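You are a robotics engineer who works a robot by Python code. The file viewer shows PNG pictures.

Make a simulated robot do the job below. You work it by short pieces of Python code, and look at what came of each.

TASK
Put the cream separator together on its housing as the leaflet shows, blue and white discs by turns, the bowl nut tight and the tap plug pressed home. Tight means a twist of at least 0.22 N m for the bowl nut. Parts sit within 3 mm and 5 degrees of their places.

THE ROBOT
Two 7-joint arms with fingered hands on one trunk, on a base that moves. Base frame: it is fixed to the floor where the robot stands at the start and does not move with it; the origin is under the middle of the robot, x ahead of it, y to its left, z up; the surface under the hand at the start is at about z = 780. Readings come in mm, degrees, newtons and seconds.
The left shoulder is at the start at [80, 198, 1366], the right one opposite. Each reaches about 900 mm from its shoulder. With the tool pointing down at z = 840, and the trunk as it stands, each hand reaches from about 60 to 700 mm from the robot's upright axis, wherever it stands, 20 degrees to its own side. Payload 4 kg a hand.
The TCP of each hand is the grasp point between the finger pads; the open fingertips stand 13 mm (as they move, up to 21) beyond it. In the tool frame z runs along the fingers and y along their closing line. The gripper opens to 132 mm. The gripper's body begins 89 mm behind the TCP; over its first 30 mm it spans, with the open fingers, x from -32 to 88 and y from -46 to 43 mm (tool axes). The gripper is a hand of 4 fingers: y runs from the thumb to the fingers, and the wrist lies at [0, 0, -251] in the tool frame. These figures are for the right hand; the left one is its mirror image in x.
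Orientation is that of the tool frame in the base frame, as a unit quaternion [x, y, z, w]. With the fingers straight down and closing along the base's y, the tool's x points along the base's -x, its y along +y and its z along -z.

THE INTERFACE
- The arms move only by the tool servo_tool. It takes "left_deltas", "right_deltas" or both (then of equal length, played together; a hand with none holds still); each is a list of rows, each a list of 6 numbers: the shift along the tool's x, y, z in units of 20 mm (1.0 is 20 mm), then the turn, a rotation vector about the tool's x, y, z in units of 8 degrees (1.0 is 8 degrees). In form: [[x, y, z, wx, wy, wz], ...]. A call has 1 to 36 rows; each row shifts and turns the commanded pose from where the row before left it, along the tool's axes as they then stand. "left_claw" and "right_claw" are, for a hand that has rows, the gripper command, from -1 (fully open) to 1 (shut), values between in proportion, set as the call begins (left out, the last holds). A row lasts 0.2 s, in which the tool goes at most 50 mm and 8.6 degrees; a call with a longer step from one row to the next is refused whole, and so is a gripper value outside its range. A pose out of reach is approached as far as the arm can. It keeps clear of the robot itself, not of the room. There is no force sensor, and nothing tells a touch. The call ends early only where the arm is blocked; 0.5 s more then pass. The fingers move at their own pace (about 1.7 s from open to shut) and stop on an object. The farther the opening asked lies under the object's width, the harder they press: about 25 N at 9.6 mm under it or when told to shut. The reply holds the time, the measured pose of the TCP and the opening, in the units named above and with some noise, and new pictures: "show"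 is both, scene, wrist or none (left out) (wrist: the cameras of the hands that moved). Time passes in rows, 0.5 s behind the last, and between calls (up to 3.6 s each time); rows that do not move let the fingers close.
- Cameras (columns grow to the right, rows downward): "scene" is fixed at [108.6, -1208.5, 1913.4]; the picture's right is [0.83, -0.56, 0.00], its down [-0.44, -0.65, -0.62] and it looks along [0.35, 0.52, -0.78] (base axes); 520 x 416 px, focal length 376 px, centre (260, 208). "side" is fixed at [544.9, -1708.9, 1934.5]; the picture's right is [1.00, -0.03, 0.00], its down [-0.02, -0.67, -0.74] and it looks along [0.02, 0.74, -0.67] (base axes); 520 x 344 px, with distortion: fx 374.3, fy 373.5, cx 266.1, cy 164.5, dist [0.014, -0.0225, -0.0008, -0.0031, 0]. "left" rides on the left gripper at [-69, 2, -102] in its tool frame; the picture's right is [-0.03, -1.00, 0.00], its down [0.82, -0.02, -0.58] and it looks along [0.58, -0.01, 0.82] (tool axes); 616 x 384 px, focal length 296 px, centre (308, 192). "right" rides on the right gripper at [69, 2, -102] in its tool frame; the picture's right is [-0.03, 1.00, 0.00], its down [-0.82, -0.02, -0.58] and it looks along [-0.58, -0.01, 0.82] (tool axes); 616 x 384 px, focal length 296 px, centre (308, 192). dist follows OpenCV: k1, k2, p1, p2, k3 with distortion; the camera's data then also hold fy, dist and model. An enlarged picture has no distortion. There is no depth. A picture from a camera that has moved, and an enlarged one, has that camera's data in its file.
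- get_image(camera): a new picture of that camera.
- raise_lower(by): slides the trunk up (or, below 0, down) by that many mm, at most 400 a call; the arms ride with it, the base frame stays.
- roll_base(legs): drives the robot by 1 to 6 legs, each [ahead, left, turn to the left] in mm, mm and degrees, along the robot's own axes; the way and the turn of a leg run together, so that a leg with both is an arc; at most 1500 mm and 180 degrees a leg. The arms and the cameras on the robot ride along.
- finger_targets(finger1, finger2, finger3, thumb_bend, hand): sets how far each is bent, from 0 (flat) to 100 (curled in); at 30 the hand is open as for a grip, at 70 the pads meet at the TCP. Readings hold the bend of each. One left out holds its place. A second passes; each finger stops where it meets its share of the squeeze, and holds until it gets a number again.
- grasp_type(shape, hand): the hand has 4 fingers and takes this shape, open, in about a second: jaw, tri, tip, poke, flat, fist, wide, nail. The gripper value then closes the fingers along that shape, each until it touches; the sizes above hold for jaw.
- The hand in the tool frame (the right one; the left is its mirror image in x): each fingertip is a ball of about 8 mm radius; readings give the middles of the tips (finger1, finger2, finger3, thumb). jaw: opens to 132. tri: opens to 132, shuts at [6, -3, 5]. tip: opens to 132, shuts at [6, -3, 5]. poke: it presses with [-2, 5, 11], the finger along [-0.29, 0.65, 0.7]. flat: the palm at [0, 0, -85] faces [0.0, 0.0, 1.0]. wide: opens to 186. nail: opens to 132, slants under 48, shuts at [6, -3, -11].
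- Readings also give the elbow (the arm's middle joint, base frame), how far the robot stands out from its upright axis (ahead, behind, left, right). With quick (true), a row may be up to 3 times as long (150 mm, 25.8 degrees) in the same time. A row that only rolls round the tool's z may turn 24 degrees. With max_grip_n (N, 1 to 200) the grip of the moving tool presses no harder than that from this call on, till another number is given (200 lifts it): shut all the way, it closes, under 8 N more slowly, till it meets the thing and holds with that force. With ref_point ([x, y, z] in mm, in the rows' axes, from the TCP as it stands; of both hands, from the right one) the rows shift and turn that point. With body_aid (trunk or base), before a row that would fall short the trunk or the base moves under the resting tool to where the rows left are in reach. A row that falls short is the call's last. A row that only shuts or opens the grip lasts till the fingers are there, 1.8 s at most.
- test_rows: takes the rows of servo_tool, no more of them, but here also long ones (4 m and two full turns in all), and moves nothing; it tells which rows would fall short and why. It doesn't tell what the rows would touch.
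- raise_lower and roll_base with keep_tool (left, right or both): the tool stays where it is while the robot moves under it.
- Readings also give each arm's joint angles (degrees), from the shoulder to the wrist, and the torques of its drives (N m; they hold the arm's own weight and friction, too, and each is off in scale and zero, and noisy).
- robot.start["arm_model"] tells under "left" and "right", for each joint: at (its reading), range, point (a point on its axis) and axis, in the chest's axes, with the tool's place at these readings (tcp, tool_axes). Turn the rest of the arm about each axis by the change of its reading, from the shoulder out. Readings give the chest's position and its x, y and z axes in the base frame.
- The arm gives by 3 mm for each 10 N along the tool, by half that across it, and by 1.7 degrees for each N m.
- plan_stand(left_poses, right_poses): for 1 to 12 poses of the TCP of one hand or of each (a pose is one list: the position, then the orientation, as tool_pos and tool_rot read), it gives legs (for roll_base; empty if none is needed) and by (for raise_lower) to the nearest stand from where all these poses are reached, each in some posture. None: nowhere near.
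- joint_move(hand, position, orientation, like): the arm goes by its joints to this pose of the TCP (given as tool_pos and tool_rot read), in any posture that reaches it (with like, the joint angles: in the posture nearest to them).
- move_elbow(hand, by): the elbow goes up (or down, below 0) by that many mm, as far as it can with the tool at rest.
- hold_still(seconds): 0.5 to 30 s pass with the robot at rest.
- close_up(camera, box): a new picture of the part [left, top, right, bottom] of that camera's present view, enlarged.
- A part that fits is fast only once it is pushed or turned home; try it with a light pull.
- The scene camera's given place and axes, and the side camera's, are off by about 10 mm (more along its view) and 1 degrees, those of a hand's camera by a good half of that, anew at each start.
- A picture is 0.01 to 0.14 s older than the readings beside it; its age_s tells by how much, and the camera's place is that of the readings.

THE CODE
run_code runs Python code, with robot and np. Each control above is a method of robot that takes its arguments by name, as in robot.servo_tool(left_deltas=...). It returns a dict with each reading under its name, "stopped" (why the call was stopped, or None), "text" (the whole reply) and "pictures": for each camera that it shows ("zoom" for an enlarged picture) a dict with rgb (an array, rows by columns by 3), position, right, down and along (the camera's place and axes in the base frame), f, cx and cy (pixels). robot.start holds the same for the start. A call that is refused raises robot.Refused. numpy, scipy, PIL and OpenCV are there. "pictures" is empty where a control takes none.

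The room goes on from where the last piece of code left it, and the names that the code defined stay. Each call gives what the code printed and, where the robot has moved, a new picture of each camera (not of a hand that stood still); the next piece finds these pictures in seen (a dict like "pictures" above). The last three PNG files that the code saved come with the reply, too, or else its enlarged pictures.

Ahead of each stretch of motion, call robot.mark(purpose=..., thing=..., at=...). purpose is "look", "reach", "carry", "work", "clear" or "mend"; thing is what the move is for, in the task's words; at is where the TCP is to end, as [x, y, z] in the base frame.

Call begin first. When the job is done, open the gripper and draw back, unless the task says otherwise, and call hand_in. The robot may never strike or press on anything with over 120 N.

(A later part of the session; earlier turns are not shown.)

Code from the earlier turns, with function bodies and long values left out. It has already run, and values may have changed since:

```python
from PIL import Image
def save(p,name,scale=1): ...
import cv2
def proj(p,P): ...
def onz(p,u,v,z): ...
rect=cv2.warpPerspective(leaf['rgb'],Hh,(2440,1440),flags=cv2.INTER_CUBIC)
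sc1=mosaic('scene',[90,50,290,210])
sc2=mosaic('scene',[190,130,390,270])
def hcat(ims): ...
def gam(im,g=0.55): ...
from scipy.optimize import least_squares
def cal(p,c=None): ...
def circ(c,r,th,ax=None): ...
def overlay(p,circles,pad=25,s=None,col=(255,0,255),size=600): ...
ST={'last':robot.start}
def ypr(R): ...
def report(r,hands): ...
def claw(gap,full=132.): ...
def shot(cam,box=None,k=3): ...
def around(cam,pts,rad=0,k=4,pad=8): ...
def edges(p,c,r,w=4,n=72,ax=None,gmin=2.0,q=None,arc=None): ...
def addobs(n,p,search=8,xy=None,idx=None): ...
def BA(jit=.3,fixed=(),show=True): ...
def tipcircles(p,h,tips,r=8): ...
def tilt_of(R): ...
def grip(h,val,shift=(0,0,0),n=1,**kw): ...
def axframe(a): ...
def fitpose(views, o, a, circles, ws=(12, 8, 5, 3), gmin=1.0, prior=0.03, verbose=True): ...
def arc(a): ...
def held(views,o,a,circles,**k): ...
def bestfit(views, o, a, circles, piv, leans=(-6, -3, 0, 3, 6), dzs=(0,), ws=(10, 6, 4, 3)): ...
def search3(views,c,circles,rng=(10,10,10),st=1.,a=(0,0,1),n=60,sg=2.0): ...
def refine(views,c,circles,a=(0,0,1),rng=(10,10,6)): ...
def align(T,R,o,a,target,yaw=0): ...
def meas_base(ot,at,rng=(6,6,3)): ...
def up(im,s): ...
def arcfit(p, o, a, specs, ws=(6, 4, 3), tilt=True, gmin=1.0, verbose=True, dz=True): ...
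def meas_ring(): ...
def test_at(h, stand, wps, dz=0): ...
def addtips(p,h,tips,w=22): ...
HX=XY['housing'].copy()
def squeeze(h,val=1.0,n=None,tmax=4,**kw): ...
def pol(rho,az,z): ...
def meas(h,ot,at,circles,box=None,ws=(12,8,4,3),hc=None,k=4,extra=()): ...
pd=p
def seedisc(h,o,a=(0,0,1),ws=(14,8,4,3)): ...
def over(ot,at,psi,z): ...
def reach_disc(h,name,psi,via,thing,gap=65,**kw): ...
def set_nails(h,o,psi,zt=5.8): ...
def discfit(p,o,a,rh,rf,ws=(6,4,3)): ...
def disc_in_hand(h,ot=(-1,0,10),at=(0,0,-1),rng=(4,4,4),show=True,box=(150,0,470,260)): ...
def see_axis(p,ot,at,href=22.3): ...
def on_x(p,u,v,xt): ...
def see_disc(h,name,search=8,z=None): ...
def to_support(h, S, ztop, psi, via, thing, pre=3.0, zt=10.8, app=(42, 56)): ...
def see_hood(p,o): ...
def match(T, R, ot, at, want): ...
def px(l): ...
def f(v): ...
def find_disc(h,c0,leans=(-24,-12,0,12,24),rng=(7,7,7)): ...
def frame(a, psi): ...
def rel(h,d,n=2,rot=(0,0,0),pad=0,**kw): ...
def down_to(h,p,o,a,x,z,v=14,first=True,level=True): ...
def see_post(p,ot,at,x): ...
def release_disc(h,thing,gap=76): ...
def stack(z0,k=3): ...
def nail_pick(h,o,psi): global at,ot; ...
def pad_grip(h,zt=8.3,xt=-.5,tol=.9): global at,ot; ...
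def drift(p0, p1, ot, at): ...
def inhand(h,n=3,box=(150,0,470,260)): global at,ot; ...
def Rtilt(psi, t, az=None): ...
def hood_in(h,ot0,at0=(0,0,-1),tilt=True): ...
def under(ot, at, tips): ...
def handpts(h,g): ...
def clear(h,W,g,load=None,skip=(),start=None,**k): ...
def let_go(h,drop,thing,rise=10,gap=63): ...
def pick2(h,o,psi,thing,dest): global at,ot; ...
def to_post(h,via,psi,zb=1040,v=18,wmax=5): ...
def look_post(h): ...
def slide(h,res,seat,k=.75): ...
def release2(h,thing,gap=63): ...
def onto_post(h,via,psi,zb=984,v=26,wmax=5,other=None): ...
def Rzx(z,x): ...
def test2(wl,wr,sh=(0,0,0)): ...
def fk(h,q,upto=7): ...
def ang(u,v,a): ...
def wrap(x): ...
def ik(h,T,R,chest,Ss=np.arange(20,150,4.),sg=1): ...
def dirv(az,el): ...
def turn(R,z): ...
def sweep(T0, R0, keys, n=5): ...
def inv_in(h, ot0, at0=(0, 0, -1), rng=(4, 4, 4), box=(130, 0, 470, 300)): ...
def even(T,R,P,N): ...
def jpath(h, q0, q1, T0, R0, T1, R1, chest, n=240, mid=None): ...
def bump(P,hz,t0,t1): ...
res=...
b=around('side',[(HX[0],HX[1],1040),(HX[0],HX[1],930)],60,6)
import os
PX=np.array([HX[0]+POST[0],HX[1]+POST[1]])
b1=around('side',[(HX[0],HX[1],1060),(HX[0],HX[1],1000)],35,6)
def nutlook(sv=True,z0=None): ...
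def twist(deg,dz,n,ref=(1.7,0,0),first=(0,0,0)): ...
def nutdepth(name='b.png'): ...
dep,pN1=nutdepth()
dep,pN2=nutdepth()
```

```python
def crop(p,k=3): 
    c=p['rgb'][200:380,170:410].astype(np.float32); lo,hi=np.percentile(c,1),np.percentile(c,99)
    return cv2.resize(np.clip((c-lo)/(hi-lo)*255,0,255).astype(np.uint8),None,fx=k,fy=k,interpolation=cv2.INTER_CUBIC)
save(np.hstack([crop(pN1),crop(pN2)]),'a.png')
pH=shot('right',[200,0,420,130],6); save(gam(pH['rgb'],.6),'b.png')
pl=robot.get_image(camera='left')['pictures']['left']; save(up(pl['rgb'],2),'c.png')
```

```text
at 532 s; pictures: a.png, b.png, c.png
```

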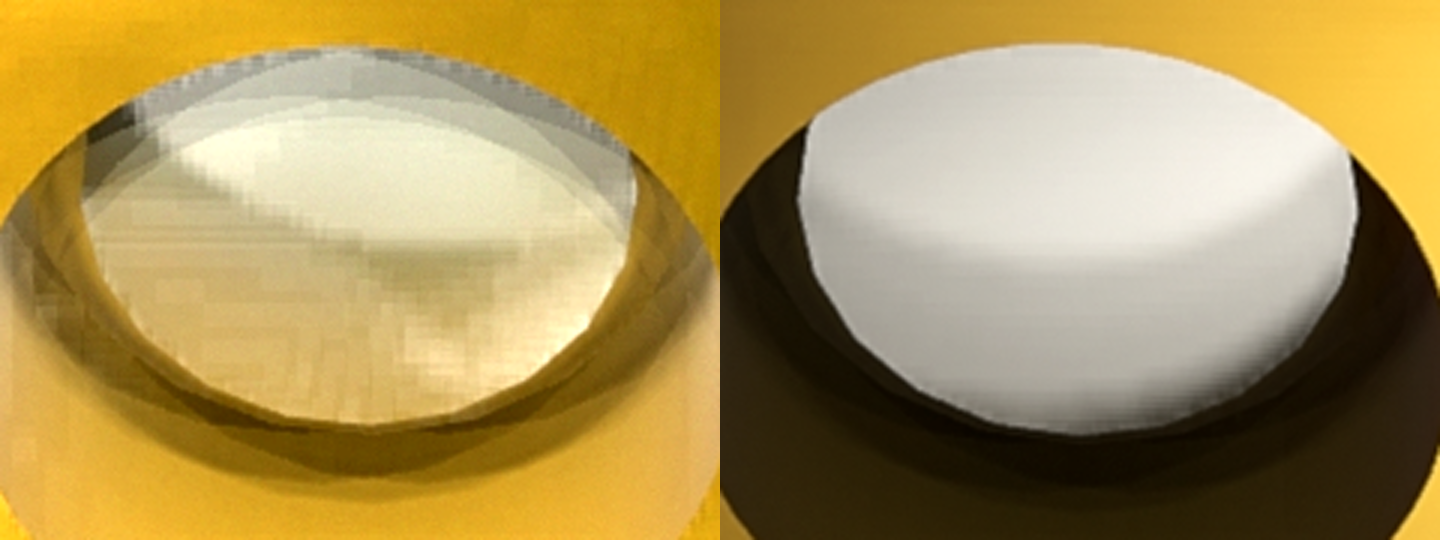

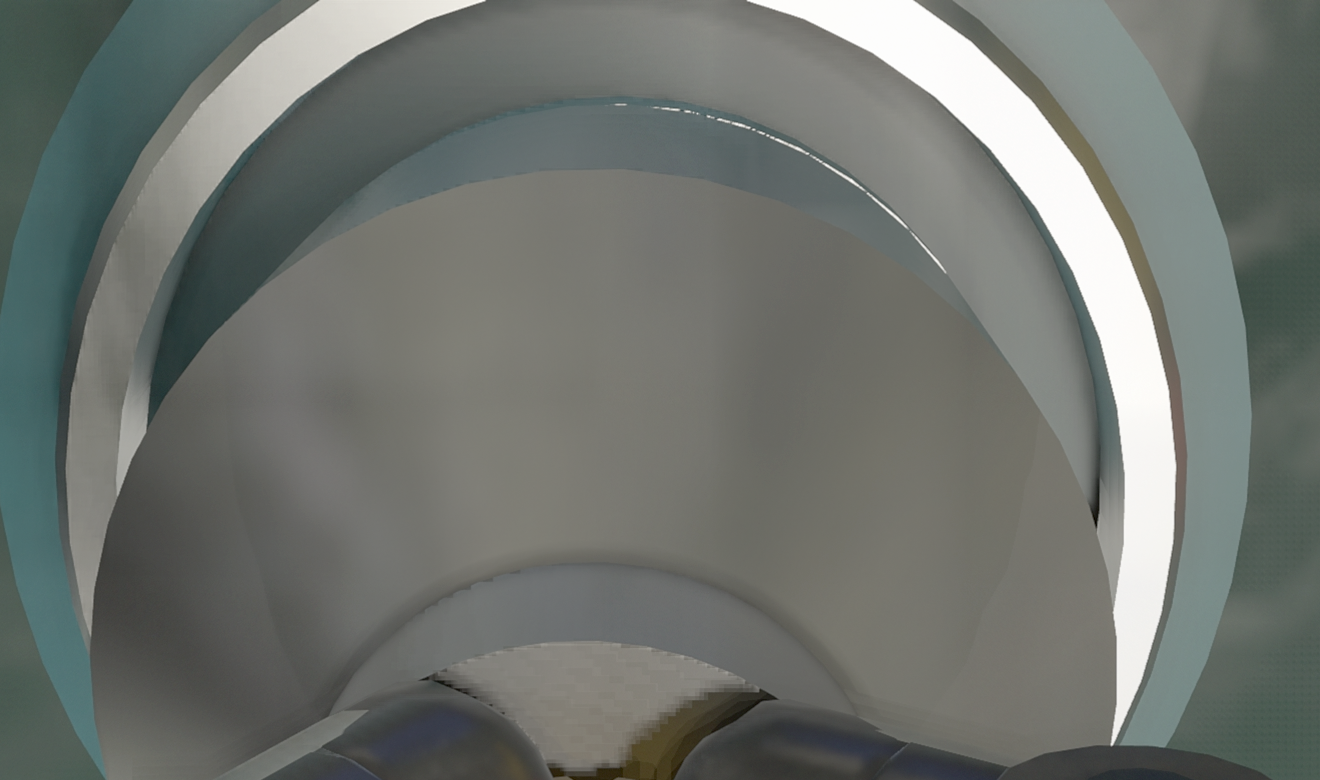

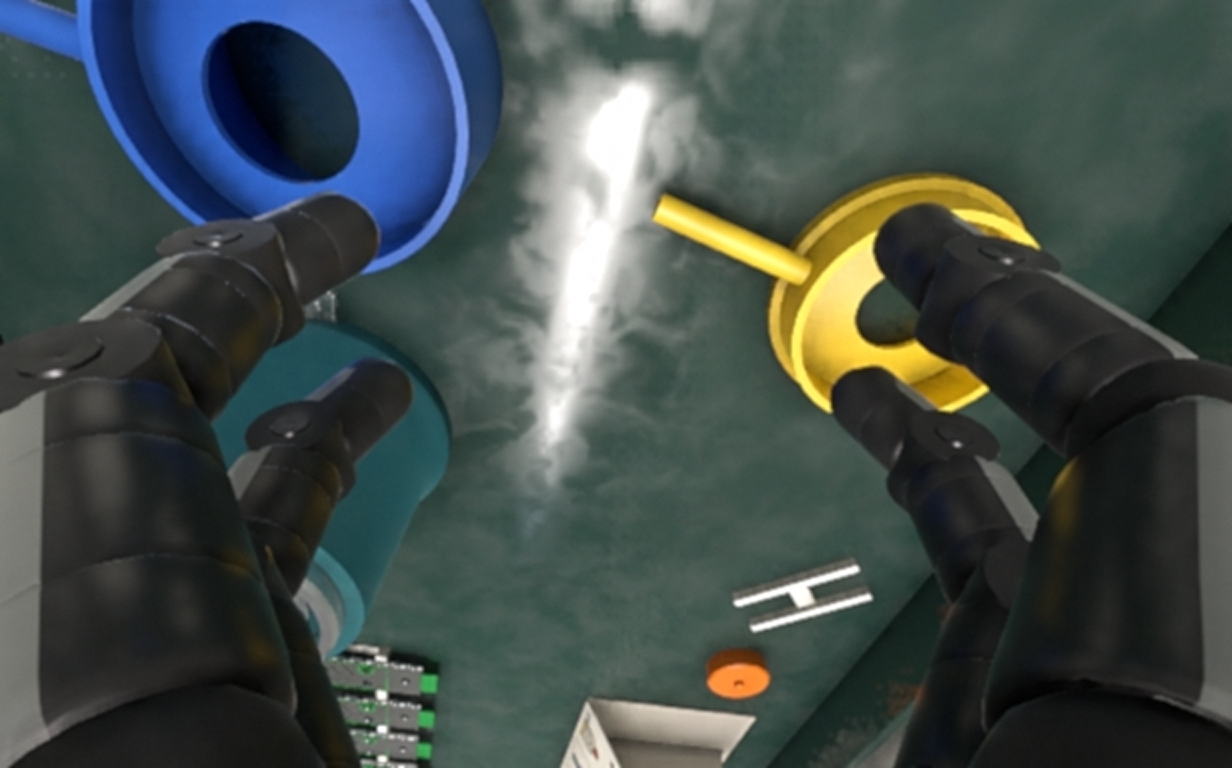

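```python
def facet(p,c,r,A,arc,N,w=5):
    q=cal(p); E=edges(p,c,r,w,ax=A,q=q,gmin=.3,n=400,arc=arc); E=np.array(E)
    P=np.array([onz(q,u,v,c[2]) for u,v in E[:,:2]])[:,:2]
    s=least_squares(lambda x: np.hypot(*(P-x[:2]).T)-x[2],[c[0],c[1],r],loss='cauchy',f_scale=.1)
    d=P-s.x[:2]; th=np.arctan2(d[:,1],d[:,0]); e=np.hypot(*d.T)-s.x[2]; m=abs(e)<.35; th,e=th[m],e[m]
    B=np.stack([np.cos(k*th) for k in range(5)]+[np.sin(k*th) for k in range(1,5)],1); e=e-B@np.linalg.lstsq(B,e,rcond=1e-4)[0]
    out=[]
    for n in N:
        z=(e*np.exp(1j*n*th)).mean()*2; out.append((round(abs(z),3),n,round(np.degrees(np.angle(z))/n%(360/n),1)))
    return sorted(out)[::-1][:2],len(e)
def phases(pN=None,pH=None):
    if pN is None: pN=shot('right',[250,130,350,226],6)
    if pH is None: pH=shot('right',[200,0,420,130],6)
    T,R=pN['tool']; q=cal(pN); d=q['position']-T; a0=np.degrees(np.arctan2(d[1],d[0])); I=np.eye(3)
    o,a=arcfit(pN,T+R@np.array([2.9,0,12.6]),np.array([0,0,1.]),[(8.1,14.35,'all'),(16.15,14.35,'all')],ws=(14,8,4),tilt=False,dz=False,verbose=False,gmin=.3)
    print(' yaw',round(ypr(R)[0],1),'post',facet(pN,o+[0,0,14.35-DEP[0]],6.3,I,(a0+95,a0+265),[16,18,20,24,32],8))
    if pH is not False:
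        T,R=pH['tool']; oh,ah=arcfit(pH,np.array([*PX,933.3]),np.array([0,0,1.]),[(23.7,84.4,'near'),(45.8,46.1,'near')],ws=(16,8,4),tilt=False,gmin=.4,verbose=False)
        print('      hood',facet(pH,oh+[0,0,46.1],45.8,I,(a0-80,a0+80),[32,36,40,44,48,56,64]))
DEP=[7.3]
phases(pN1,False); phases(pN2,pH)
r=twist(8,0,1,ref=(1.7,0.5,0),first=(0.8,0,0))
dep,pN3=nutdepth(); phases(pN3)
save(np.hstack([crop(pN2),crop(pN3)]),'a.png')
```

```text
yaw 129.6 post ([(np.float64(0.027), 20, np.float64(3.9)), (np.float64(0.004), 32, np.float64(11.0))], 396)
 yaw -86.4 post ([(np.float64(0.028), 20, np.float64(1.0)), (np.float64(0.003), 24, np.float64(5.8))], 400)
      hood ([(np.float64(0.067), 56, np.float64(5.8)), (np.float64(0.036), 36, np.float64(8.4))], 109)
right t 533.3 pos [ 495.69 -442.06 1037.46] yaw/tx/ty [-94.09, 0.29, -0.49] read [497.2, -444.4, 1038.8] gap 8.1 q [-49, -47, 70, 95, 104, 165, 158] cz 1433.7
  torques [-0.58, 4.26, 11.64, 7.42, 0.68, 0.61, 0.09] tips [[16.7, 13.5, 3.7], [-17.4, 8.4, 3.3], [-18.2, -7.3, 4.2], [20.1, -9.1, 3.9]] [10.0, -350.0]
  post top lies 7.1 under nut top -> nut bottom over neck 4.9 score 89.4
 yaw -94.1 post ([(np.float64(0.029), 20, np.float64(0.7)), (np.float64(0.002), 16, np.float64(13.9))], 400)
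      hood ([(np.float64(0.062), 56, np.float64(4.0)), (np.float64(0.034), 36, np.float64(1.6))], 115)
at 533 s; pictures: scene, right, side, b.png, a.png
```

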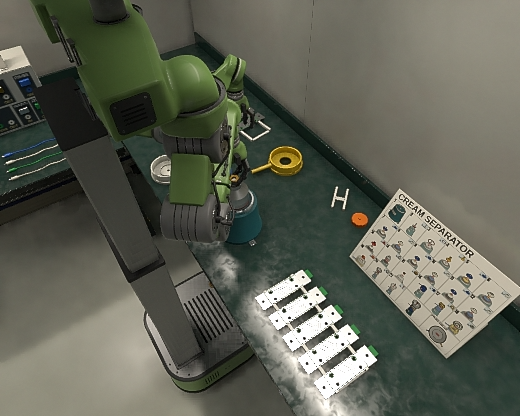

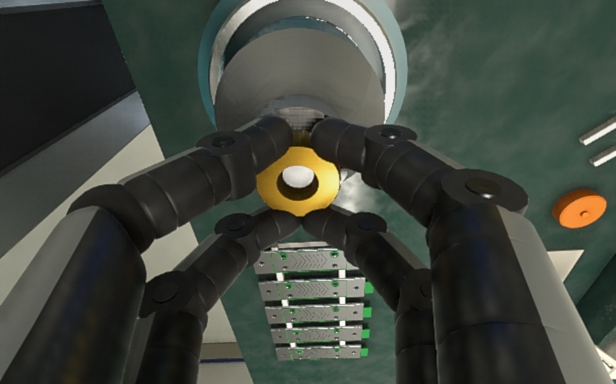

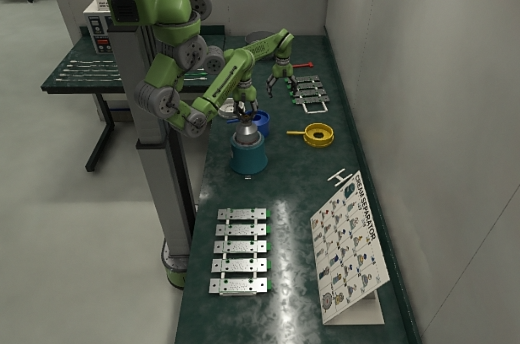

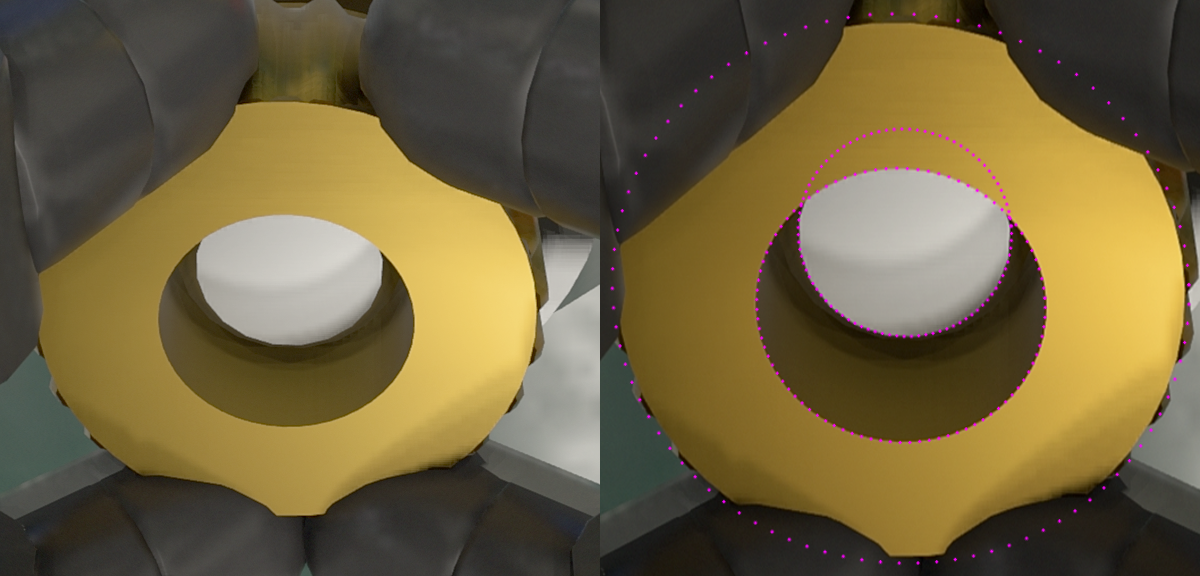

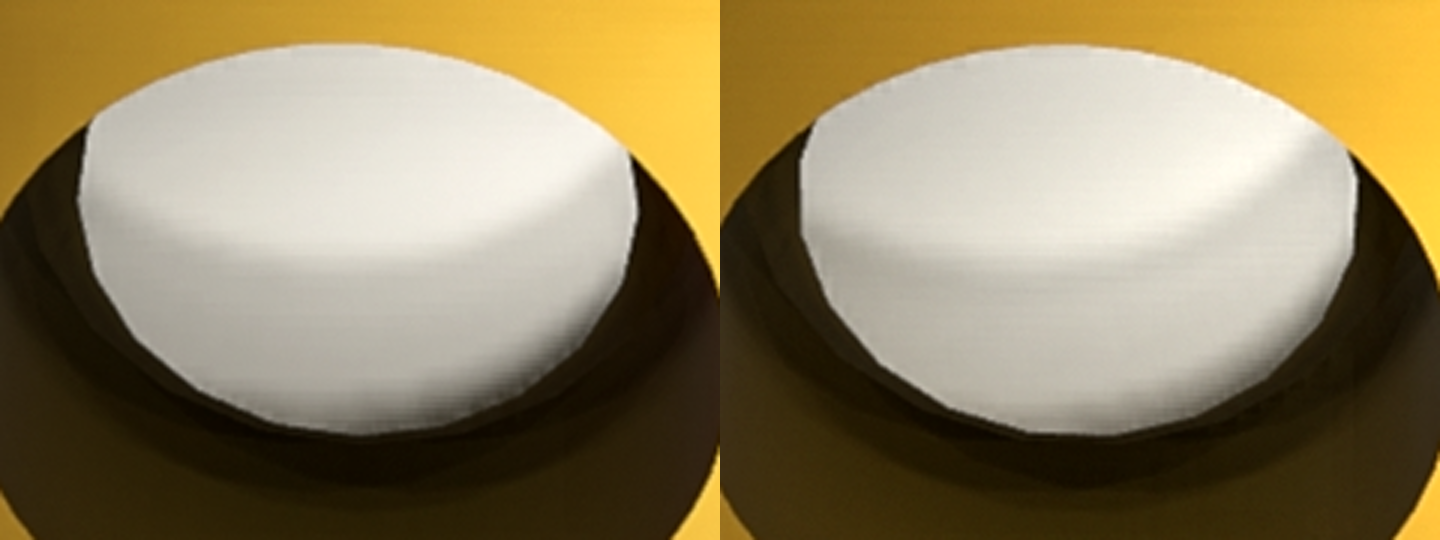

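```python
import glob,json
fs=sorted(glob.glob('*'),key=os.path.getmtime); print(len(fs),fs[:5],fs[-8:])
c=[]
for k,v in list(globals().items()):
    vs=[v] if isinstance(v,dict) else (list(v) if isinstance(v,(list,tuple)) else [])
    for i,w in enumerate(vs):
        if isinstance(w,dict) and 'rgb' in w and 'position' in w:
            d=np.array([*PX,1022])-np.array(w['position']); z=d@np.array(w['along'])
            if z>0:
                u=w['cx']+w['f']*(d@np.array(w['right']))/z; vv=w['cy']+w['f']*(d@np.array(w['down']))/z
                if 0<u<w['rgb'].shape[1] and 0<vv<w['rgb'].shape[0]: c.append((round(w['f']/z,1),k,i))
print(sorted(c)[::-1][:25])
im=Image.open([f for f in fs if f.endswith('zoom.png')][-1]); print(im.info)
```

```text
11 ['now.json', 'printed.txt', 'f1.png', 'd.png', 's.png'] ['d.png', 's.png', 'leaf.png', 'z.png', 'c.png', 'b.png', 'a.png', 'pics']
[(np.float64(15.3), 'pd', 0), (np.float64(13.3), 'pN2', 0), (np.float64(13.2), 'pN3', 0), (np.float64(13.2), 'pN1', 0), (np.float64(12.0), 'res', 0), (np.float64(5.9), 'p', 0), (np.float64(1.8), 'sv', 1), (np.float64(1.8), 'sc2', 0), (np.float64(1.8), 'sc1', 0), (np.float64(1.8), 'a1', 0), (np.float64(1.4), 'v', 0), (np.float64(1.4), 'sv', 0), (np.float64(1.4), 'sdh', 0), (np.float64(1.4), 'sd1', 0), (np.float64(1.4), 'q', 0), (np.float64(1.4), 'b1', 0), (np.float64(1.4), 'b', 0), (np.float64(1.2), 'sdn', 0), (np.float64(1.0), 'big', 0), (np.float64(0.9), 'bg', 0), (np.float64(0.5), 'sdall', 0), (np.float64(0.5), 'q2', 0)]
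Traceback (most recent call last):
  File "code201", line 14, in <module>
    im=Image.open([f for f in fs if f.endswith('zoom.png')][-1]); print(im.info)
                  ~~~~~~~~~~~~~~~~~~~~~~~~~~~~~~~~~~~~~~~~~^^^^
IndexError: list index out of range
at 533 s; pictures: none, as the robot has not moved
```

```python
def cut(w,c,rad,size=520):
    d=np.array(c)-np.array(w['position']); z=d@np.array(w['along']); s=w['f']/z
    u=w['cx']+s*(d@np.array(w['right'])); vv=w['cy']+s*(d@np.array(w['down'])); k=size/(2*rad*s)
    M=np.array([[k,0,size/2-k*u],[0,k,size/2-k*vv]]); return gam(cv2.warpAffine(w['rgb'],M,(size,size),flags=cv2.INTER_CUBIC),.7)
L_=[pd,res if isinstance(res,dict) else res[0],sc2,sc1,b1,b]
ims=[cut(w,(*PX,1018),25) for w in L_]
save(np.vstack([np.hstack(ims[:3]),np.hstack(ims[3:])]),'a.png')
save(np.hstack([cv2.resize(rect[90:230,560:660],None,fx=5,fy=5,interpolation=cv2.INTER_CUBIC),cv2.resize(rect[130:270,940:1080],None,fx=5,fy=5,interpolation=cv2.INTER_CUBIC)]),'b.png')
```

```text
at 533 s; pictures: a.png, b.png
```

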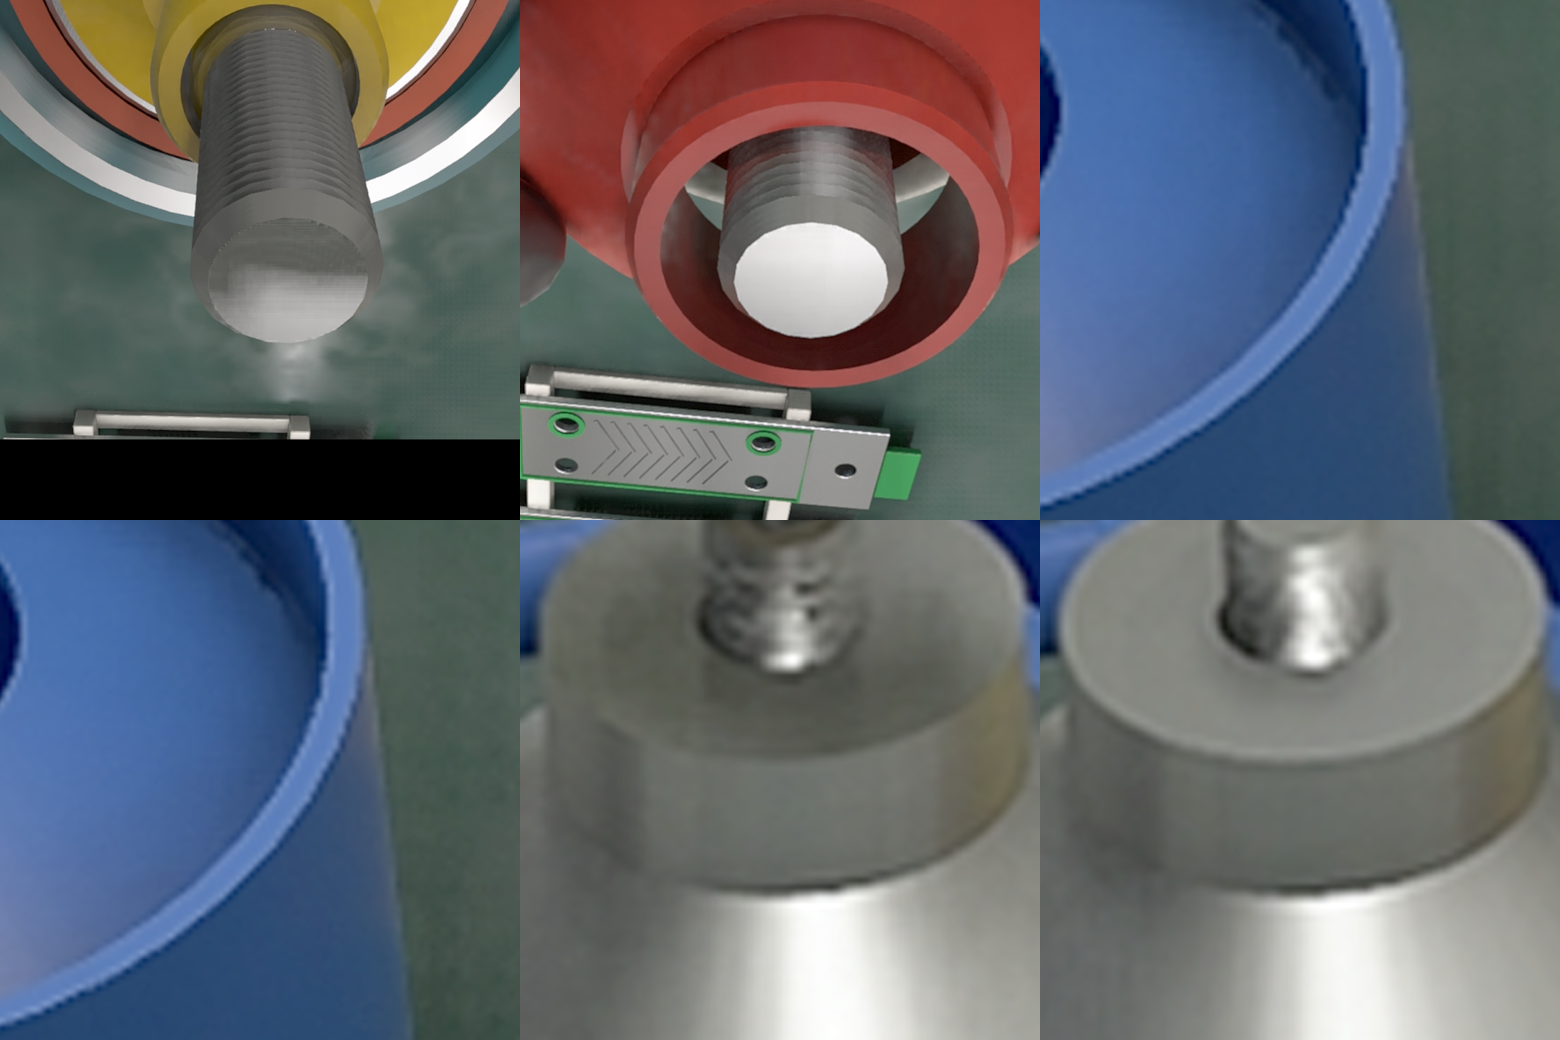

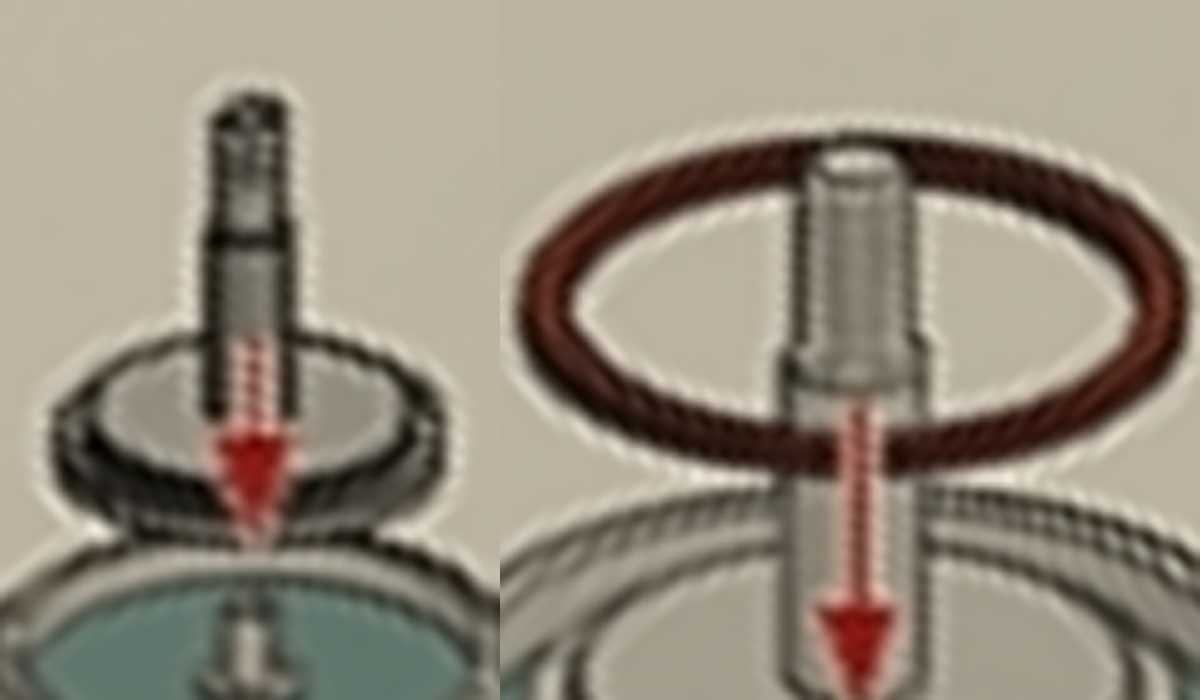

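```python
r=robot.servo_tool(right_deltas=[[0,0,-0.05,0,0,0],[0.06,0,-0.05,0,0,0],[0.06,0,0,0,0,0]],right_claw=claw(31)); report(r,['right']); print(r['right_joint torques'])
def nutfree(sv=True):
    p=shot('right',[170,0,450,300],4); T,R=p['tool']
    o,a=arcfit(p,np.array([*PX,1017.7+DEP[0]-2.25]),np.array([0,0,1.]),[(8.1,14.35,'all'),(16.15,14.35,'all')],ws=(16,8,5,3),tilt=False,verbose=False,gmin=.4)
    o,a=arcfit(p,o,a,[(8.1,14.35,'all'),(16.15,14.35,'all'),(16.2,0.3,'near')],ws=(5,3),tilt=False,verbose=False,gmin=.4); g=ST['geo']
    oh,ah=arcfit(p,np.array([*PX,933.3]),np.array([0,0,1.]),[(23.7,84.4,'all'),(45.8,46.1,'near')],ws=(12,8,5,3),tilt=False,gmin=.5,verbose=False); g=g+ST['geo']
    print('  nut in tool',R.T@(o-T),'neck in tool',R.T@(oh+[0,0,84.4]-T),'nut over neck',round(o[2]-oh[2]-84.4,2))
    if sv: save(overlay(p,g,pad=30,size=800),'a.png')
    return R.T@(o-T),R.T@(oh+[0,0,84.4]-T)
nutfree(); dep,pN=nutdepth(); phases(pN,False)
```

```text
right t 535.1 pos [ 496.03 -439.94 1037.15] yaw/tx/ty [-93.94, 0.09, -0.14] read [496.5, -439.9, 1038.6] gap 31.0 q [-50, -46, 70, 95, 105, 165, 158] cz 1433.7
[-0.51, 3.56, 10.32, 7.33, 0.1, 0.18, 0.12]
  nut in tool [-0.64  0.54 14.82] neck in tool [ 0.46  0.24 19.9 ] nut over neck 5.09
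  post top lies 5.3 under nut top -> nut bottom over neck 3.1 score 77.5
 yaw -93.9 post ([(np.float64(0.02), 24, np.float64(11.7)), (np.float64(0.018), 16, np.float64(7.6))], 54)
at 535 s; pictures: scene, right, side, a.png, b.png
```

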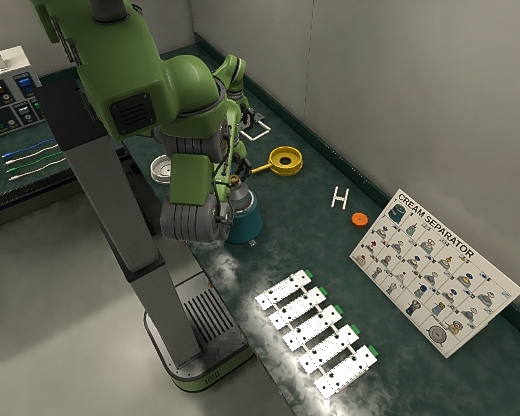

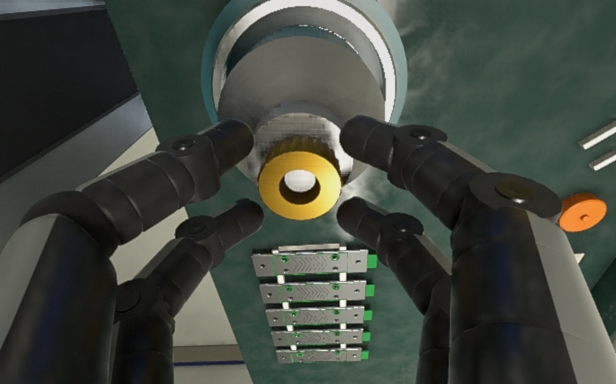

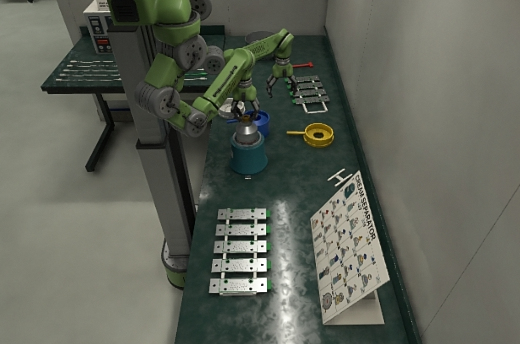

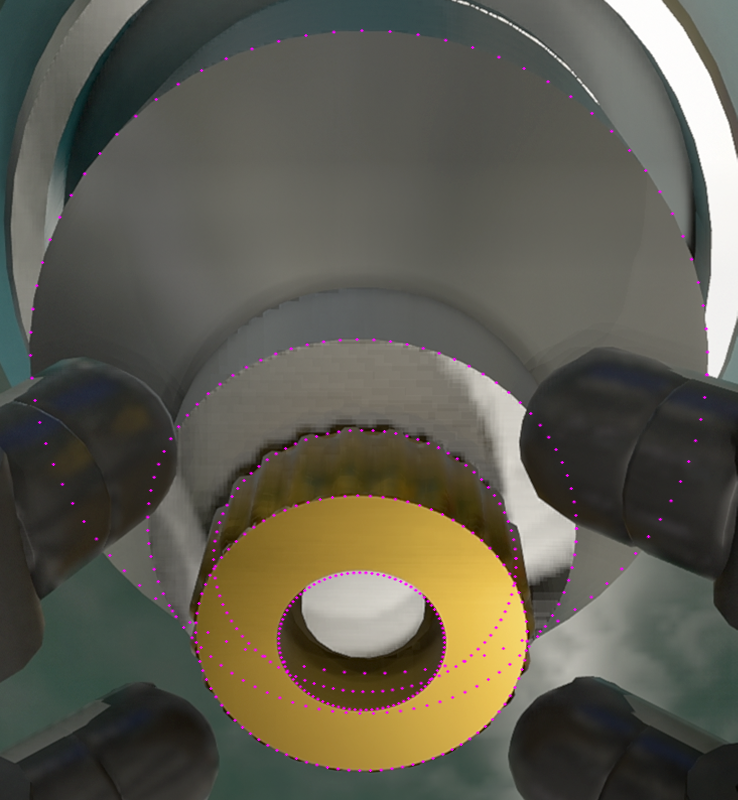

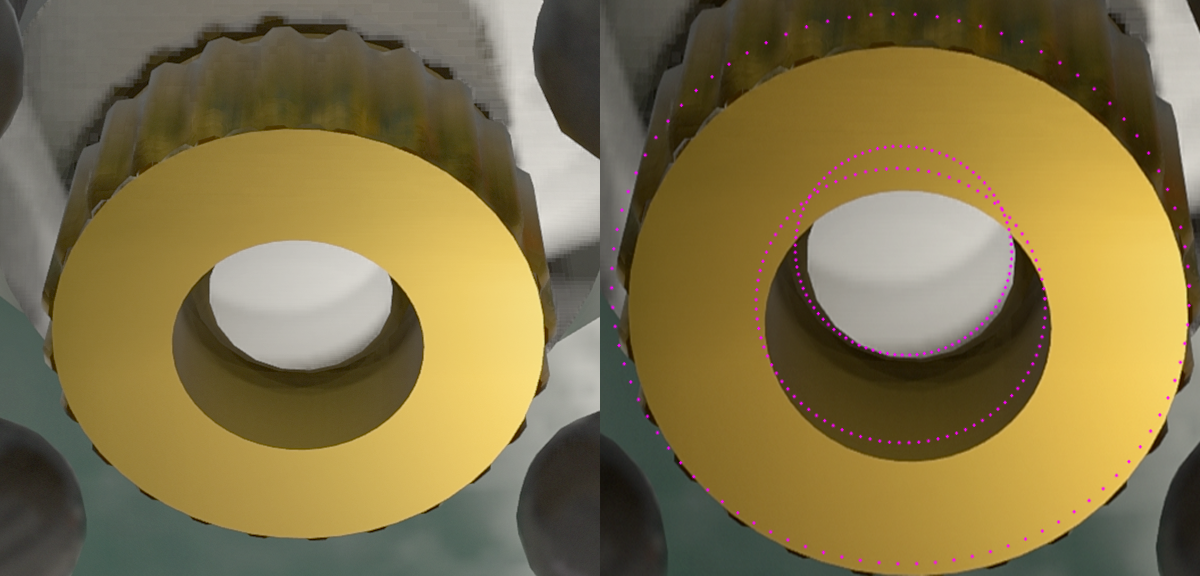

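```python
def nutdepth(ot=(0,0.4,14.8),name='b.png'):
    p=shot('right',[250,130,350,226],6); T,R=p['tool']
    o,a=arcfit(p,T+R@np.array(ot,float),np.array([0,0,1.]),[(8.1,14.35,'all'),(16.15,14.35,'all')],ws=(30,14,8,4),tilt=False,dz=False,verbose=False,gmin=.4); g=ST['geo']
    q=cal(p); best=[]
    im=cv2.GaussianBlur(p['rgb'].astype(np.float32),(0,0),1.2)
    A=np.eye(3); d=(q['position']-o); a0=np.arctan2(d[1],d[0]); th=a0+np.pi+np.linspace(-.7,.7,40)
    for dep in np.arange(0,10,.05):
        c=o+a*(14.35-dep); u1=proj(q,circ(c,6.1,th,A)); u2=proj(q,circ(c,6.5,th,A))
        s=lambda u: cv2.remap(im,(u[:,0]-.5).astype(np.float32)[None],(u[:,1]-.5).astype(np.float32)[None],cv2.INTER_LINEAR)[0]
        best.append((float((s(u1)-s(u2))[:,2].mean()),dep))
    dep=max(best)[1]; DEP[0]=dep
    try: f=facet(p,o+[0,0,14.35-dep],6.3,A,(np.degrees(a0)+95,np.degrees(a0)+265),[20],8)
    except Exception as e: f=None
    print('  post top lies',round(dep,2),'under nut top -> nut over neck',round(12.1-14.35+dep,2),'score',round(max(best)[0],1),'nut in tool',R.T@(o-T),'post phase',f and [float(x) for x in f[0][0]])
    save(np.hstack([gam(p['rgb'],.6),cv2.resize(overlay(p,g+[(*(o+a*(14.35-dep)),6.3,A)],pad=10),p['rgb'].shape[1::-1])]),name); return dep,p
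nutdepth()
r=twist(-336,0,14,ref=(0,0.4,0))
on,oh=nutfree(); nutdepth(on)
```

```text
post top lies 6.8 under nut top -> nut over neck 4.55 score 75.1 nut in tool [-0.64  0.52 14.81] post phase [0.028, 20.0, 17.8]
right t 538.4 pos [ 496.24 -440.32 1036.7 ] yaw/tx/ty [-118.01, -0.16, -0.19] read [496.7, -439.7, 1038.0] gap 30.9 q [-50, -62, 92, 81, 123, 144, -160] cz 1420.6
  torques [-0.18, 2.97, 11.13, 7.53, 0.12, 0.2, 0.09] tips [[18.0, 23.9, 4.5], [-18.3, 23.7, 4.6], [-17.8, -23.5, 4.4], [18.0, -23.6, 4.3]] [350.0, -10.0]
  nut in tool [ 1.3   1.05 11.68] neck in tool [ 1.39  0.49 18.44] nut over neck 6.76
  post top lies 6.85 under nut top -> nut over neck 4.6 score 25.1 nut in tool [ 0.57  0.87 12.69] post phase [0.009, 20.0, 17.2]
at 538 s; pictures: scene, right, side, a.png, b.png
```

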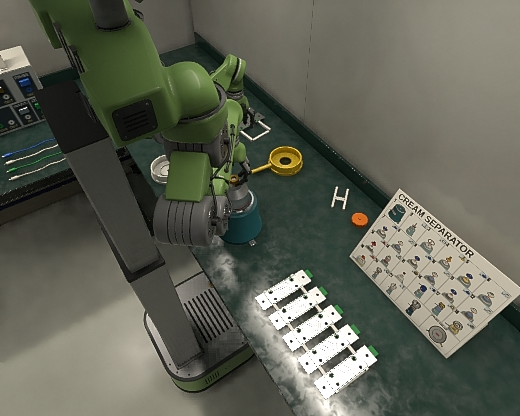

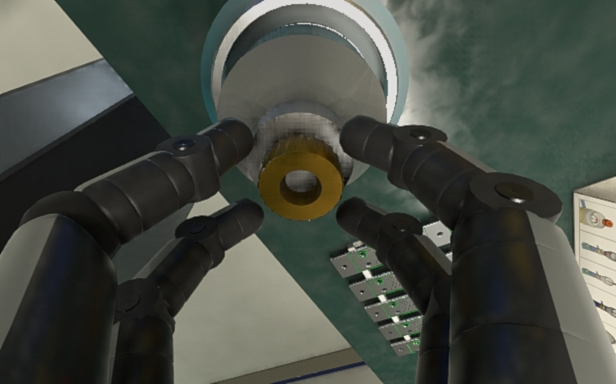

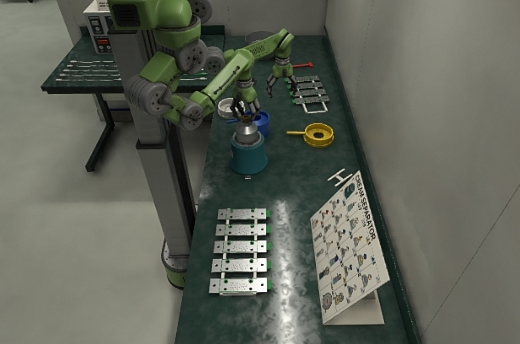

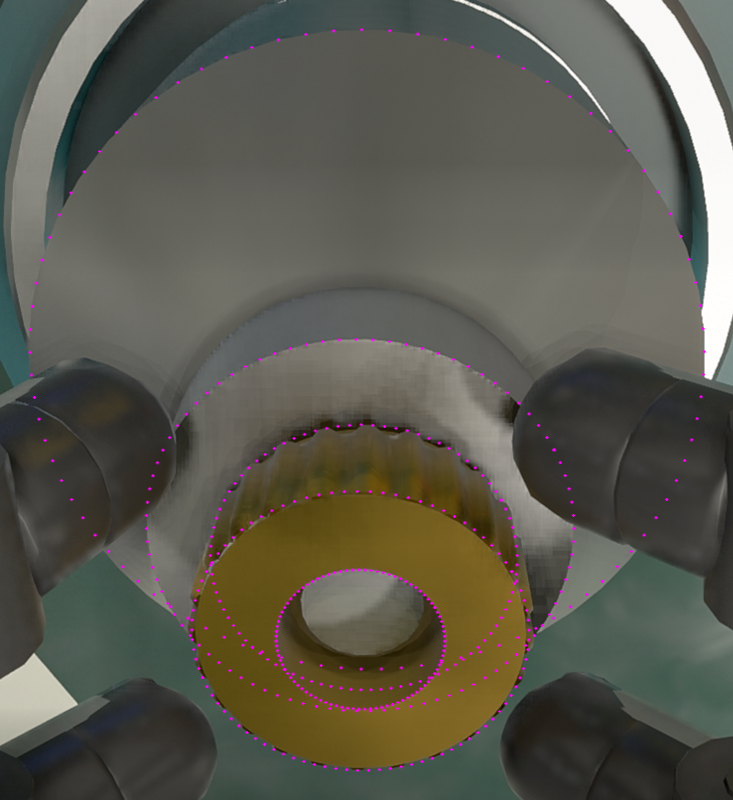

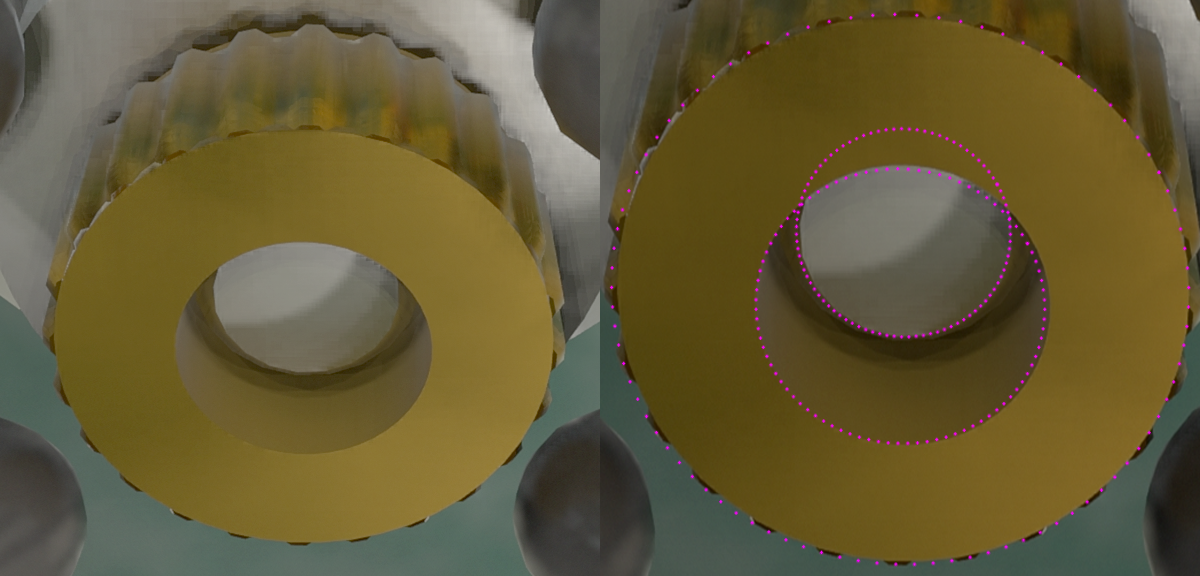

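```python
r=squeeze('right',1.0)
r=twist(333,1.8,15,ref=(0.8,0.7,0))
dep,pN=nutdepth((0.6,0.7,13))
```

```text
t 540.9 gap 9.3 [[17.7, 10.3, 4.2], [-17.7, 9.3, 3.4], [-17.0, -9.6, 3.8], [20.6, -6.8, 3.1]]
right t 540.9 pos [ 497.07 -439.78 1035.47] yaw/tx/ty [-118.27, -0.17, -0.26] read [497.1, -440.5, 1036.4] gap 9.3 q [-50, -62, 92, 80, 123, 144, -160] cz 1420.5
right t 544.4 pos [ 497.6  -439.59 1034.62] yaw/tx/ty [-91.4, -0.23, 0.08] read [497.7, -440.3, 1035.4] gap 5.0 q [-49, -48, 73, 93, 106, 164, 156] cz 1425.9
  torques [-0.46, 6.28, 14.44, 9.67, 0.21, 0.12, 0.09] tips [[18.0, 8.0, 2.9], [-18.6, 4.8, 1.5], [-17.9, -10.5, 3.7], [21.2, 3.4, -1.7]] [10.0, -340.0]
  post top lies 8.8 under nut top -> nut over neck 6.55 score 7.5 nut in tool [-1.12 -0.1  13.  ] post phase [0.055, 20.0, 18.0]
at 544 s; pictures: scene, right, side, b.png
```

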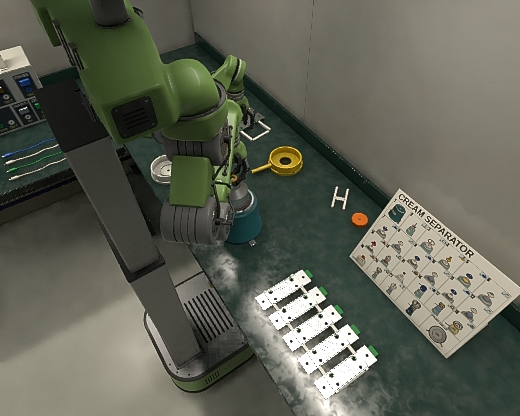

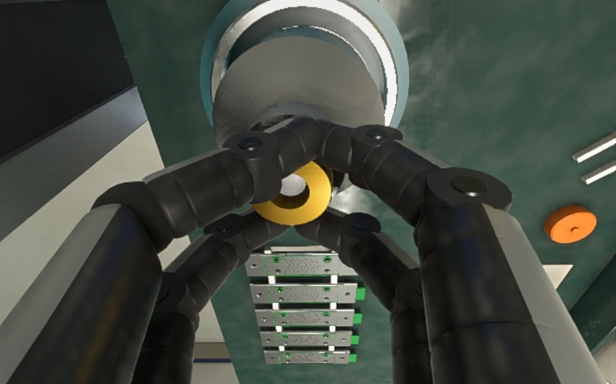

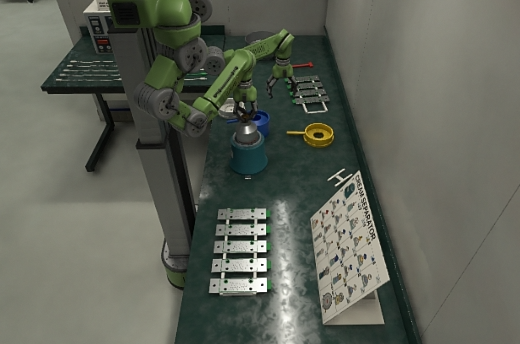

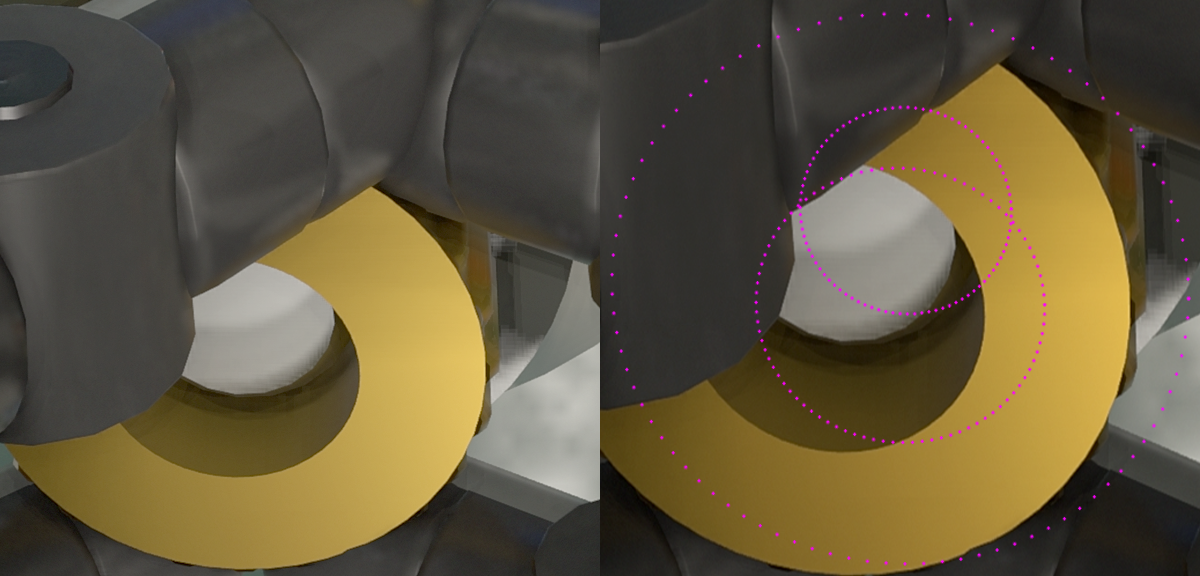

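```python
def bowlview(name='a.png'):
    ims=[]
    for c in ('scene','side'):
        v=around(c,[(HX[0],HX[1],1050),(HX[0],HX[1],930)],65,6); q=cal(v)
        ok,ak=arcfit(v,np.array([*PX,933.3]),np.array([0,0,1.]),[(23.7,84.4,'near'),(45.8,46.1,'near'),(45.8,0,'near')],ws=(12,8,5,3),tilt=True,dz=True,verbose=True)
        ims.append(cv2.resize(gam(v['rgb'],.8),None,fx=1.6 if c=='scene' else 2,fy=1.6 if c=='scene' else 2,interpolation=cv2.INTER_CUBIC))
    save(hcat(ims),name)
bowlview()
p=shot('right',[170,0,450,300],4); save(gam(p['rgb'],.7),'b.png')
```

```text
origin [ 497.19 -442.56  931.57] lean [-1.62  3.98] n 155 med 0.21
  origin [ 497.94 -459.02  952.22] lean [-2.29 -0.9 ] n 207 med 0.23
at 544 s; pictures: a.png, b.png
```

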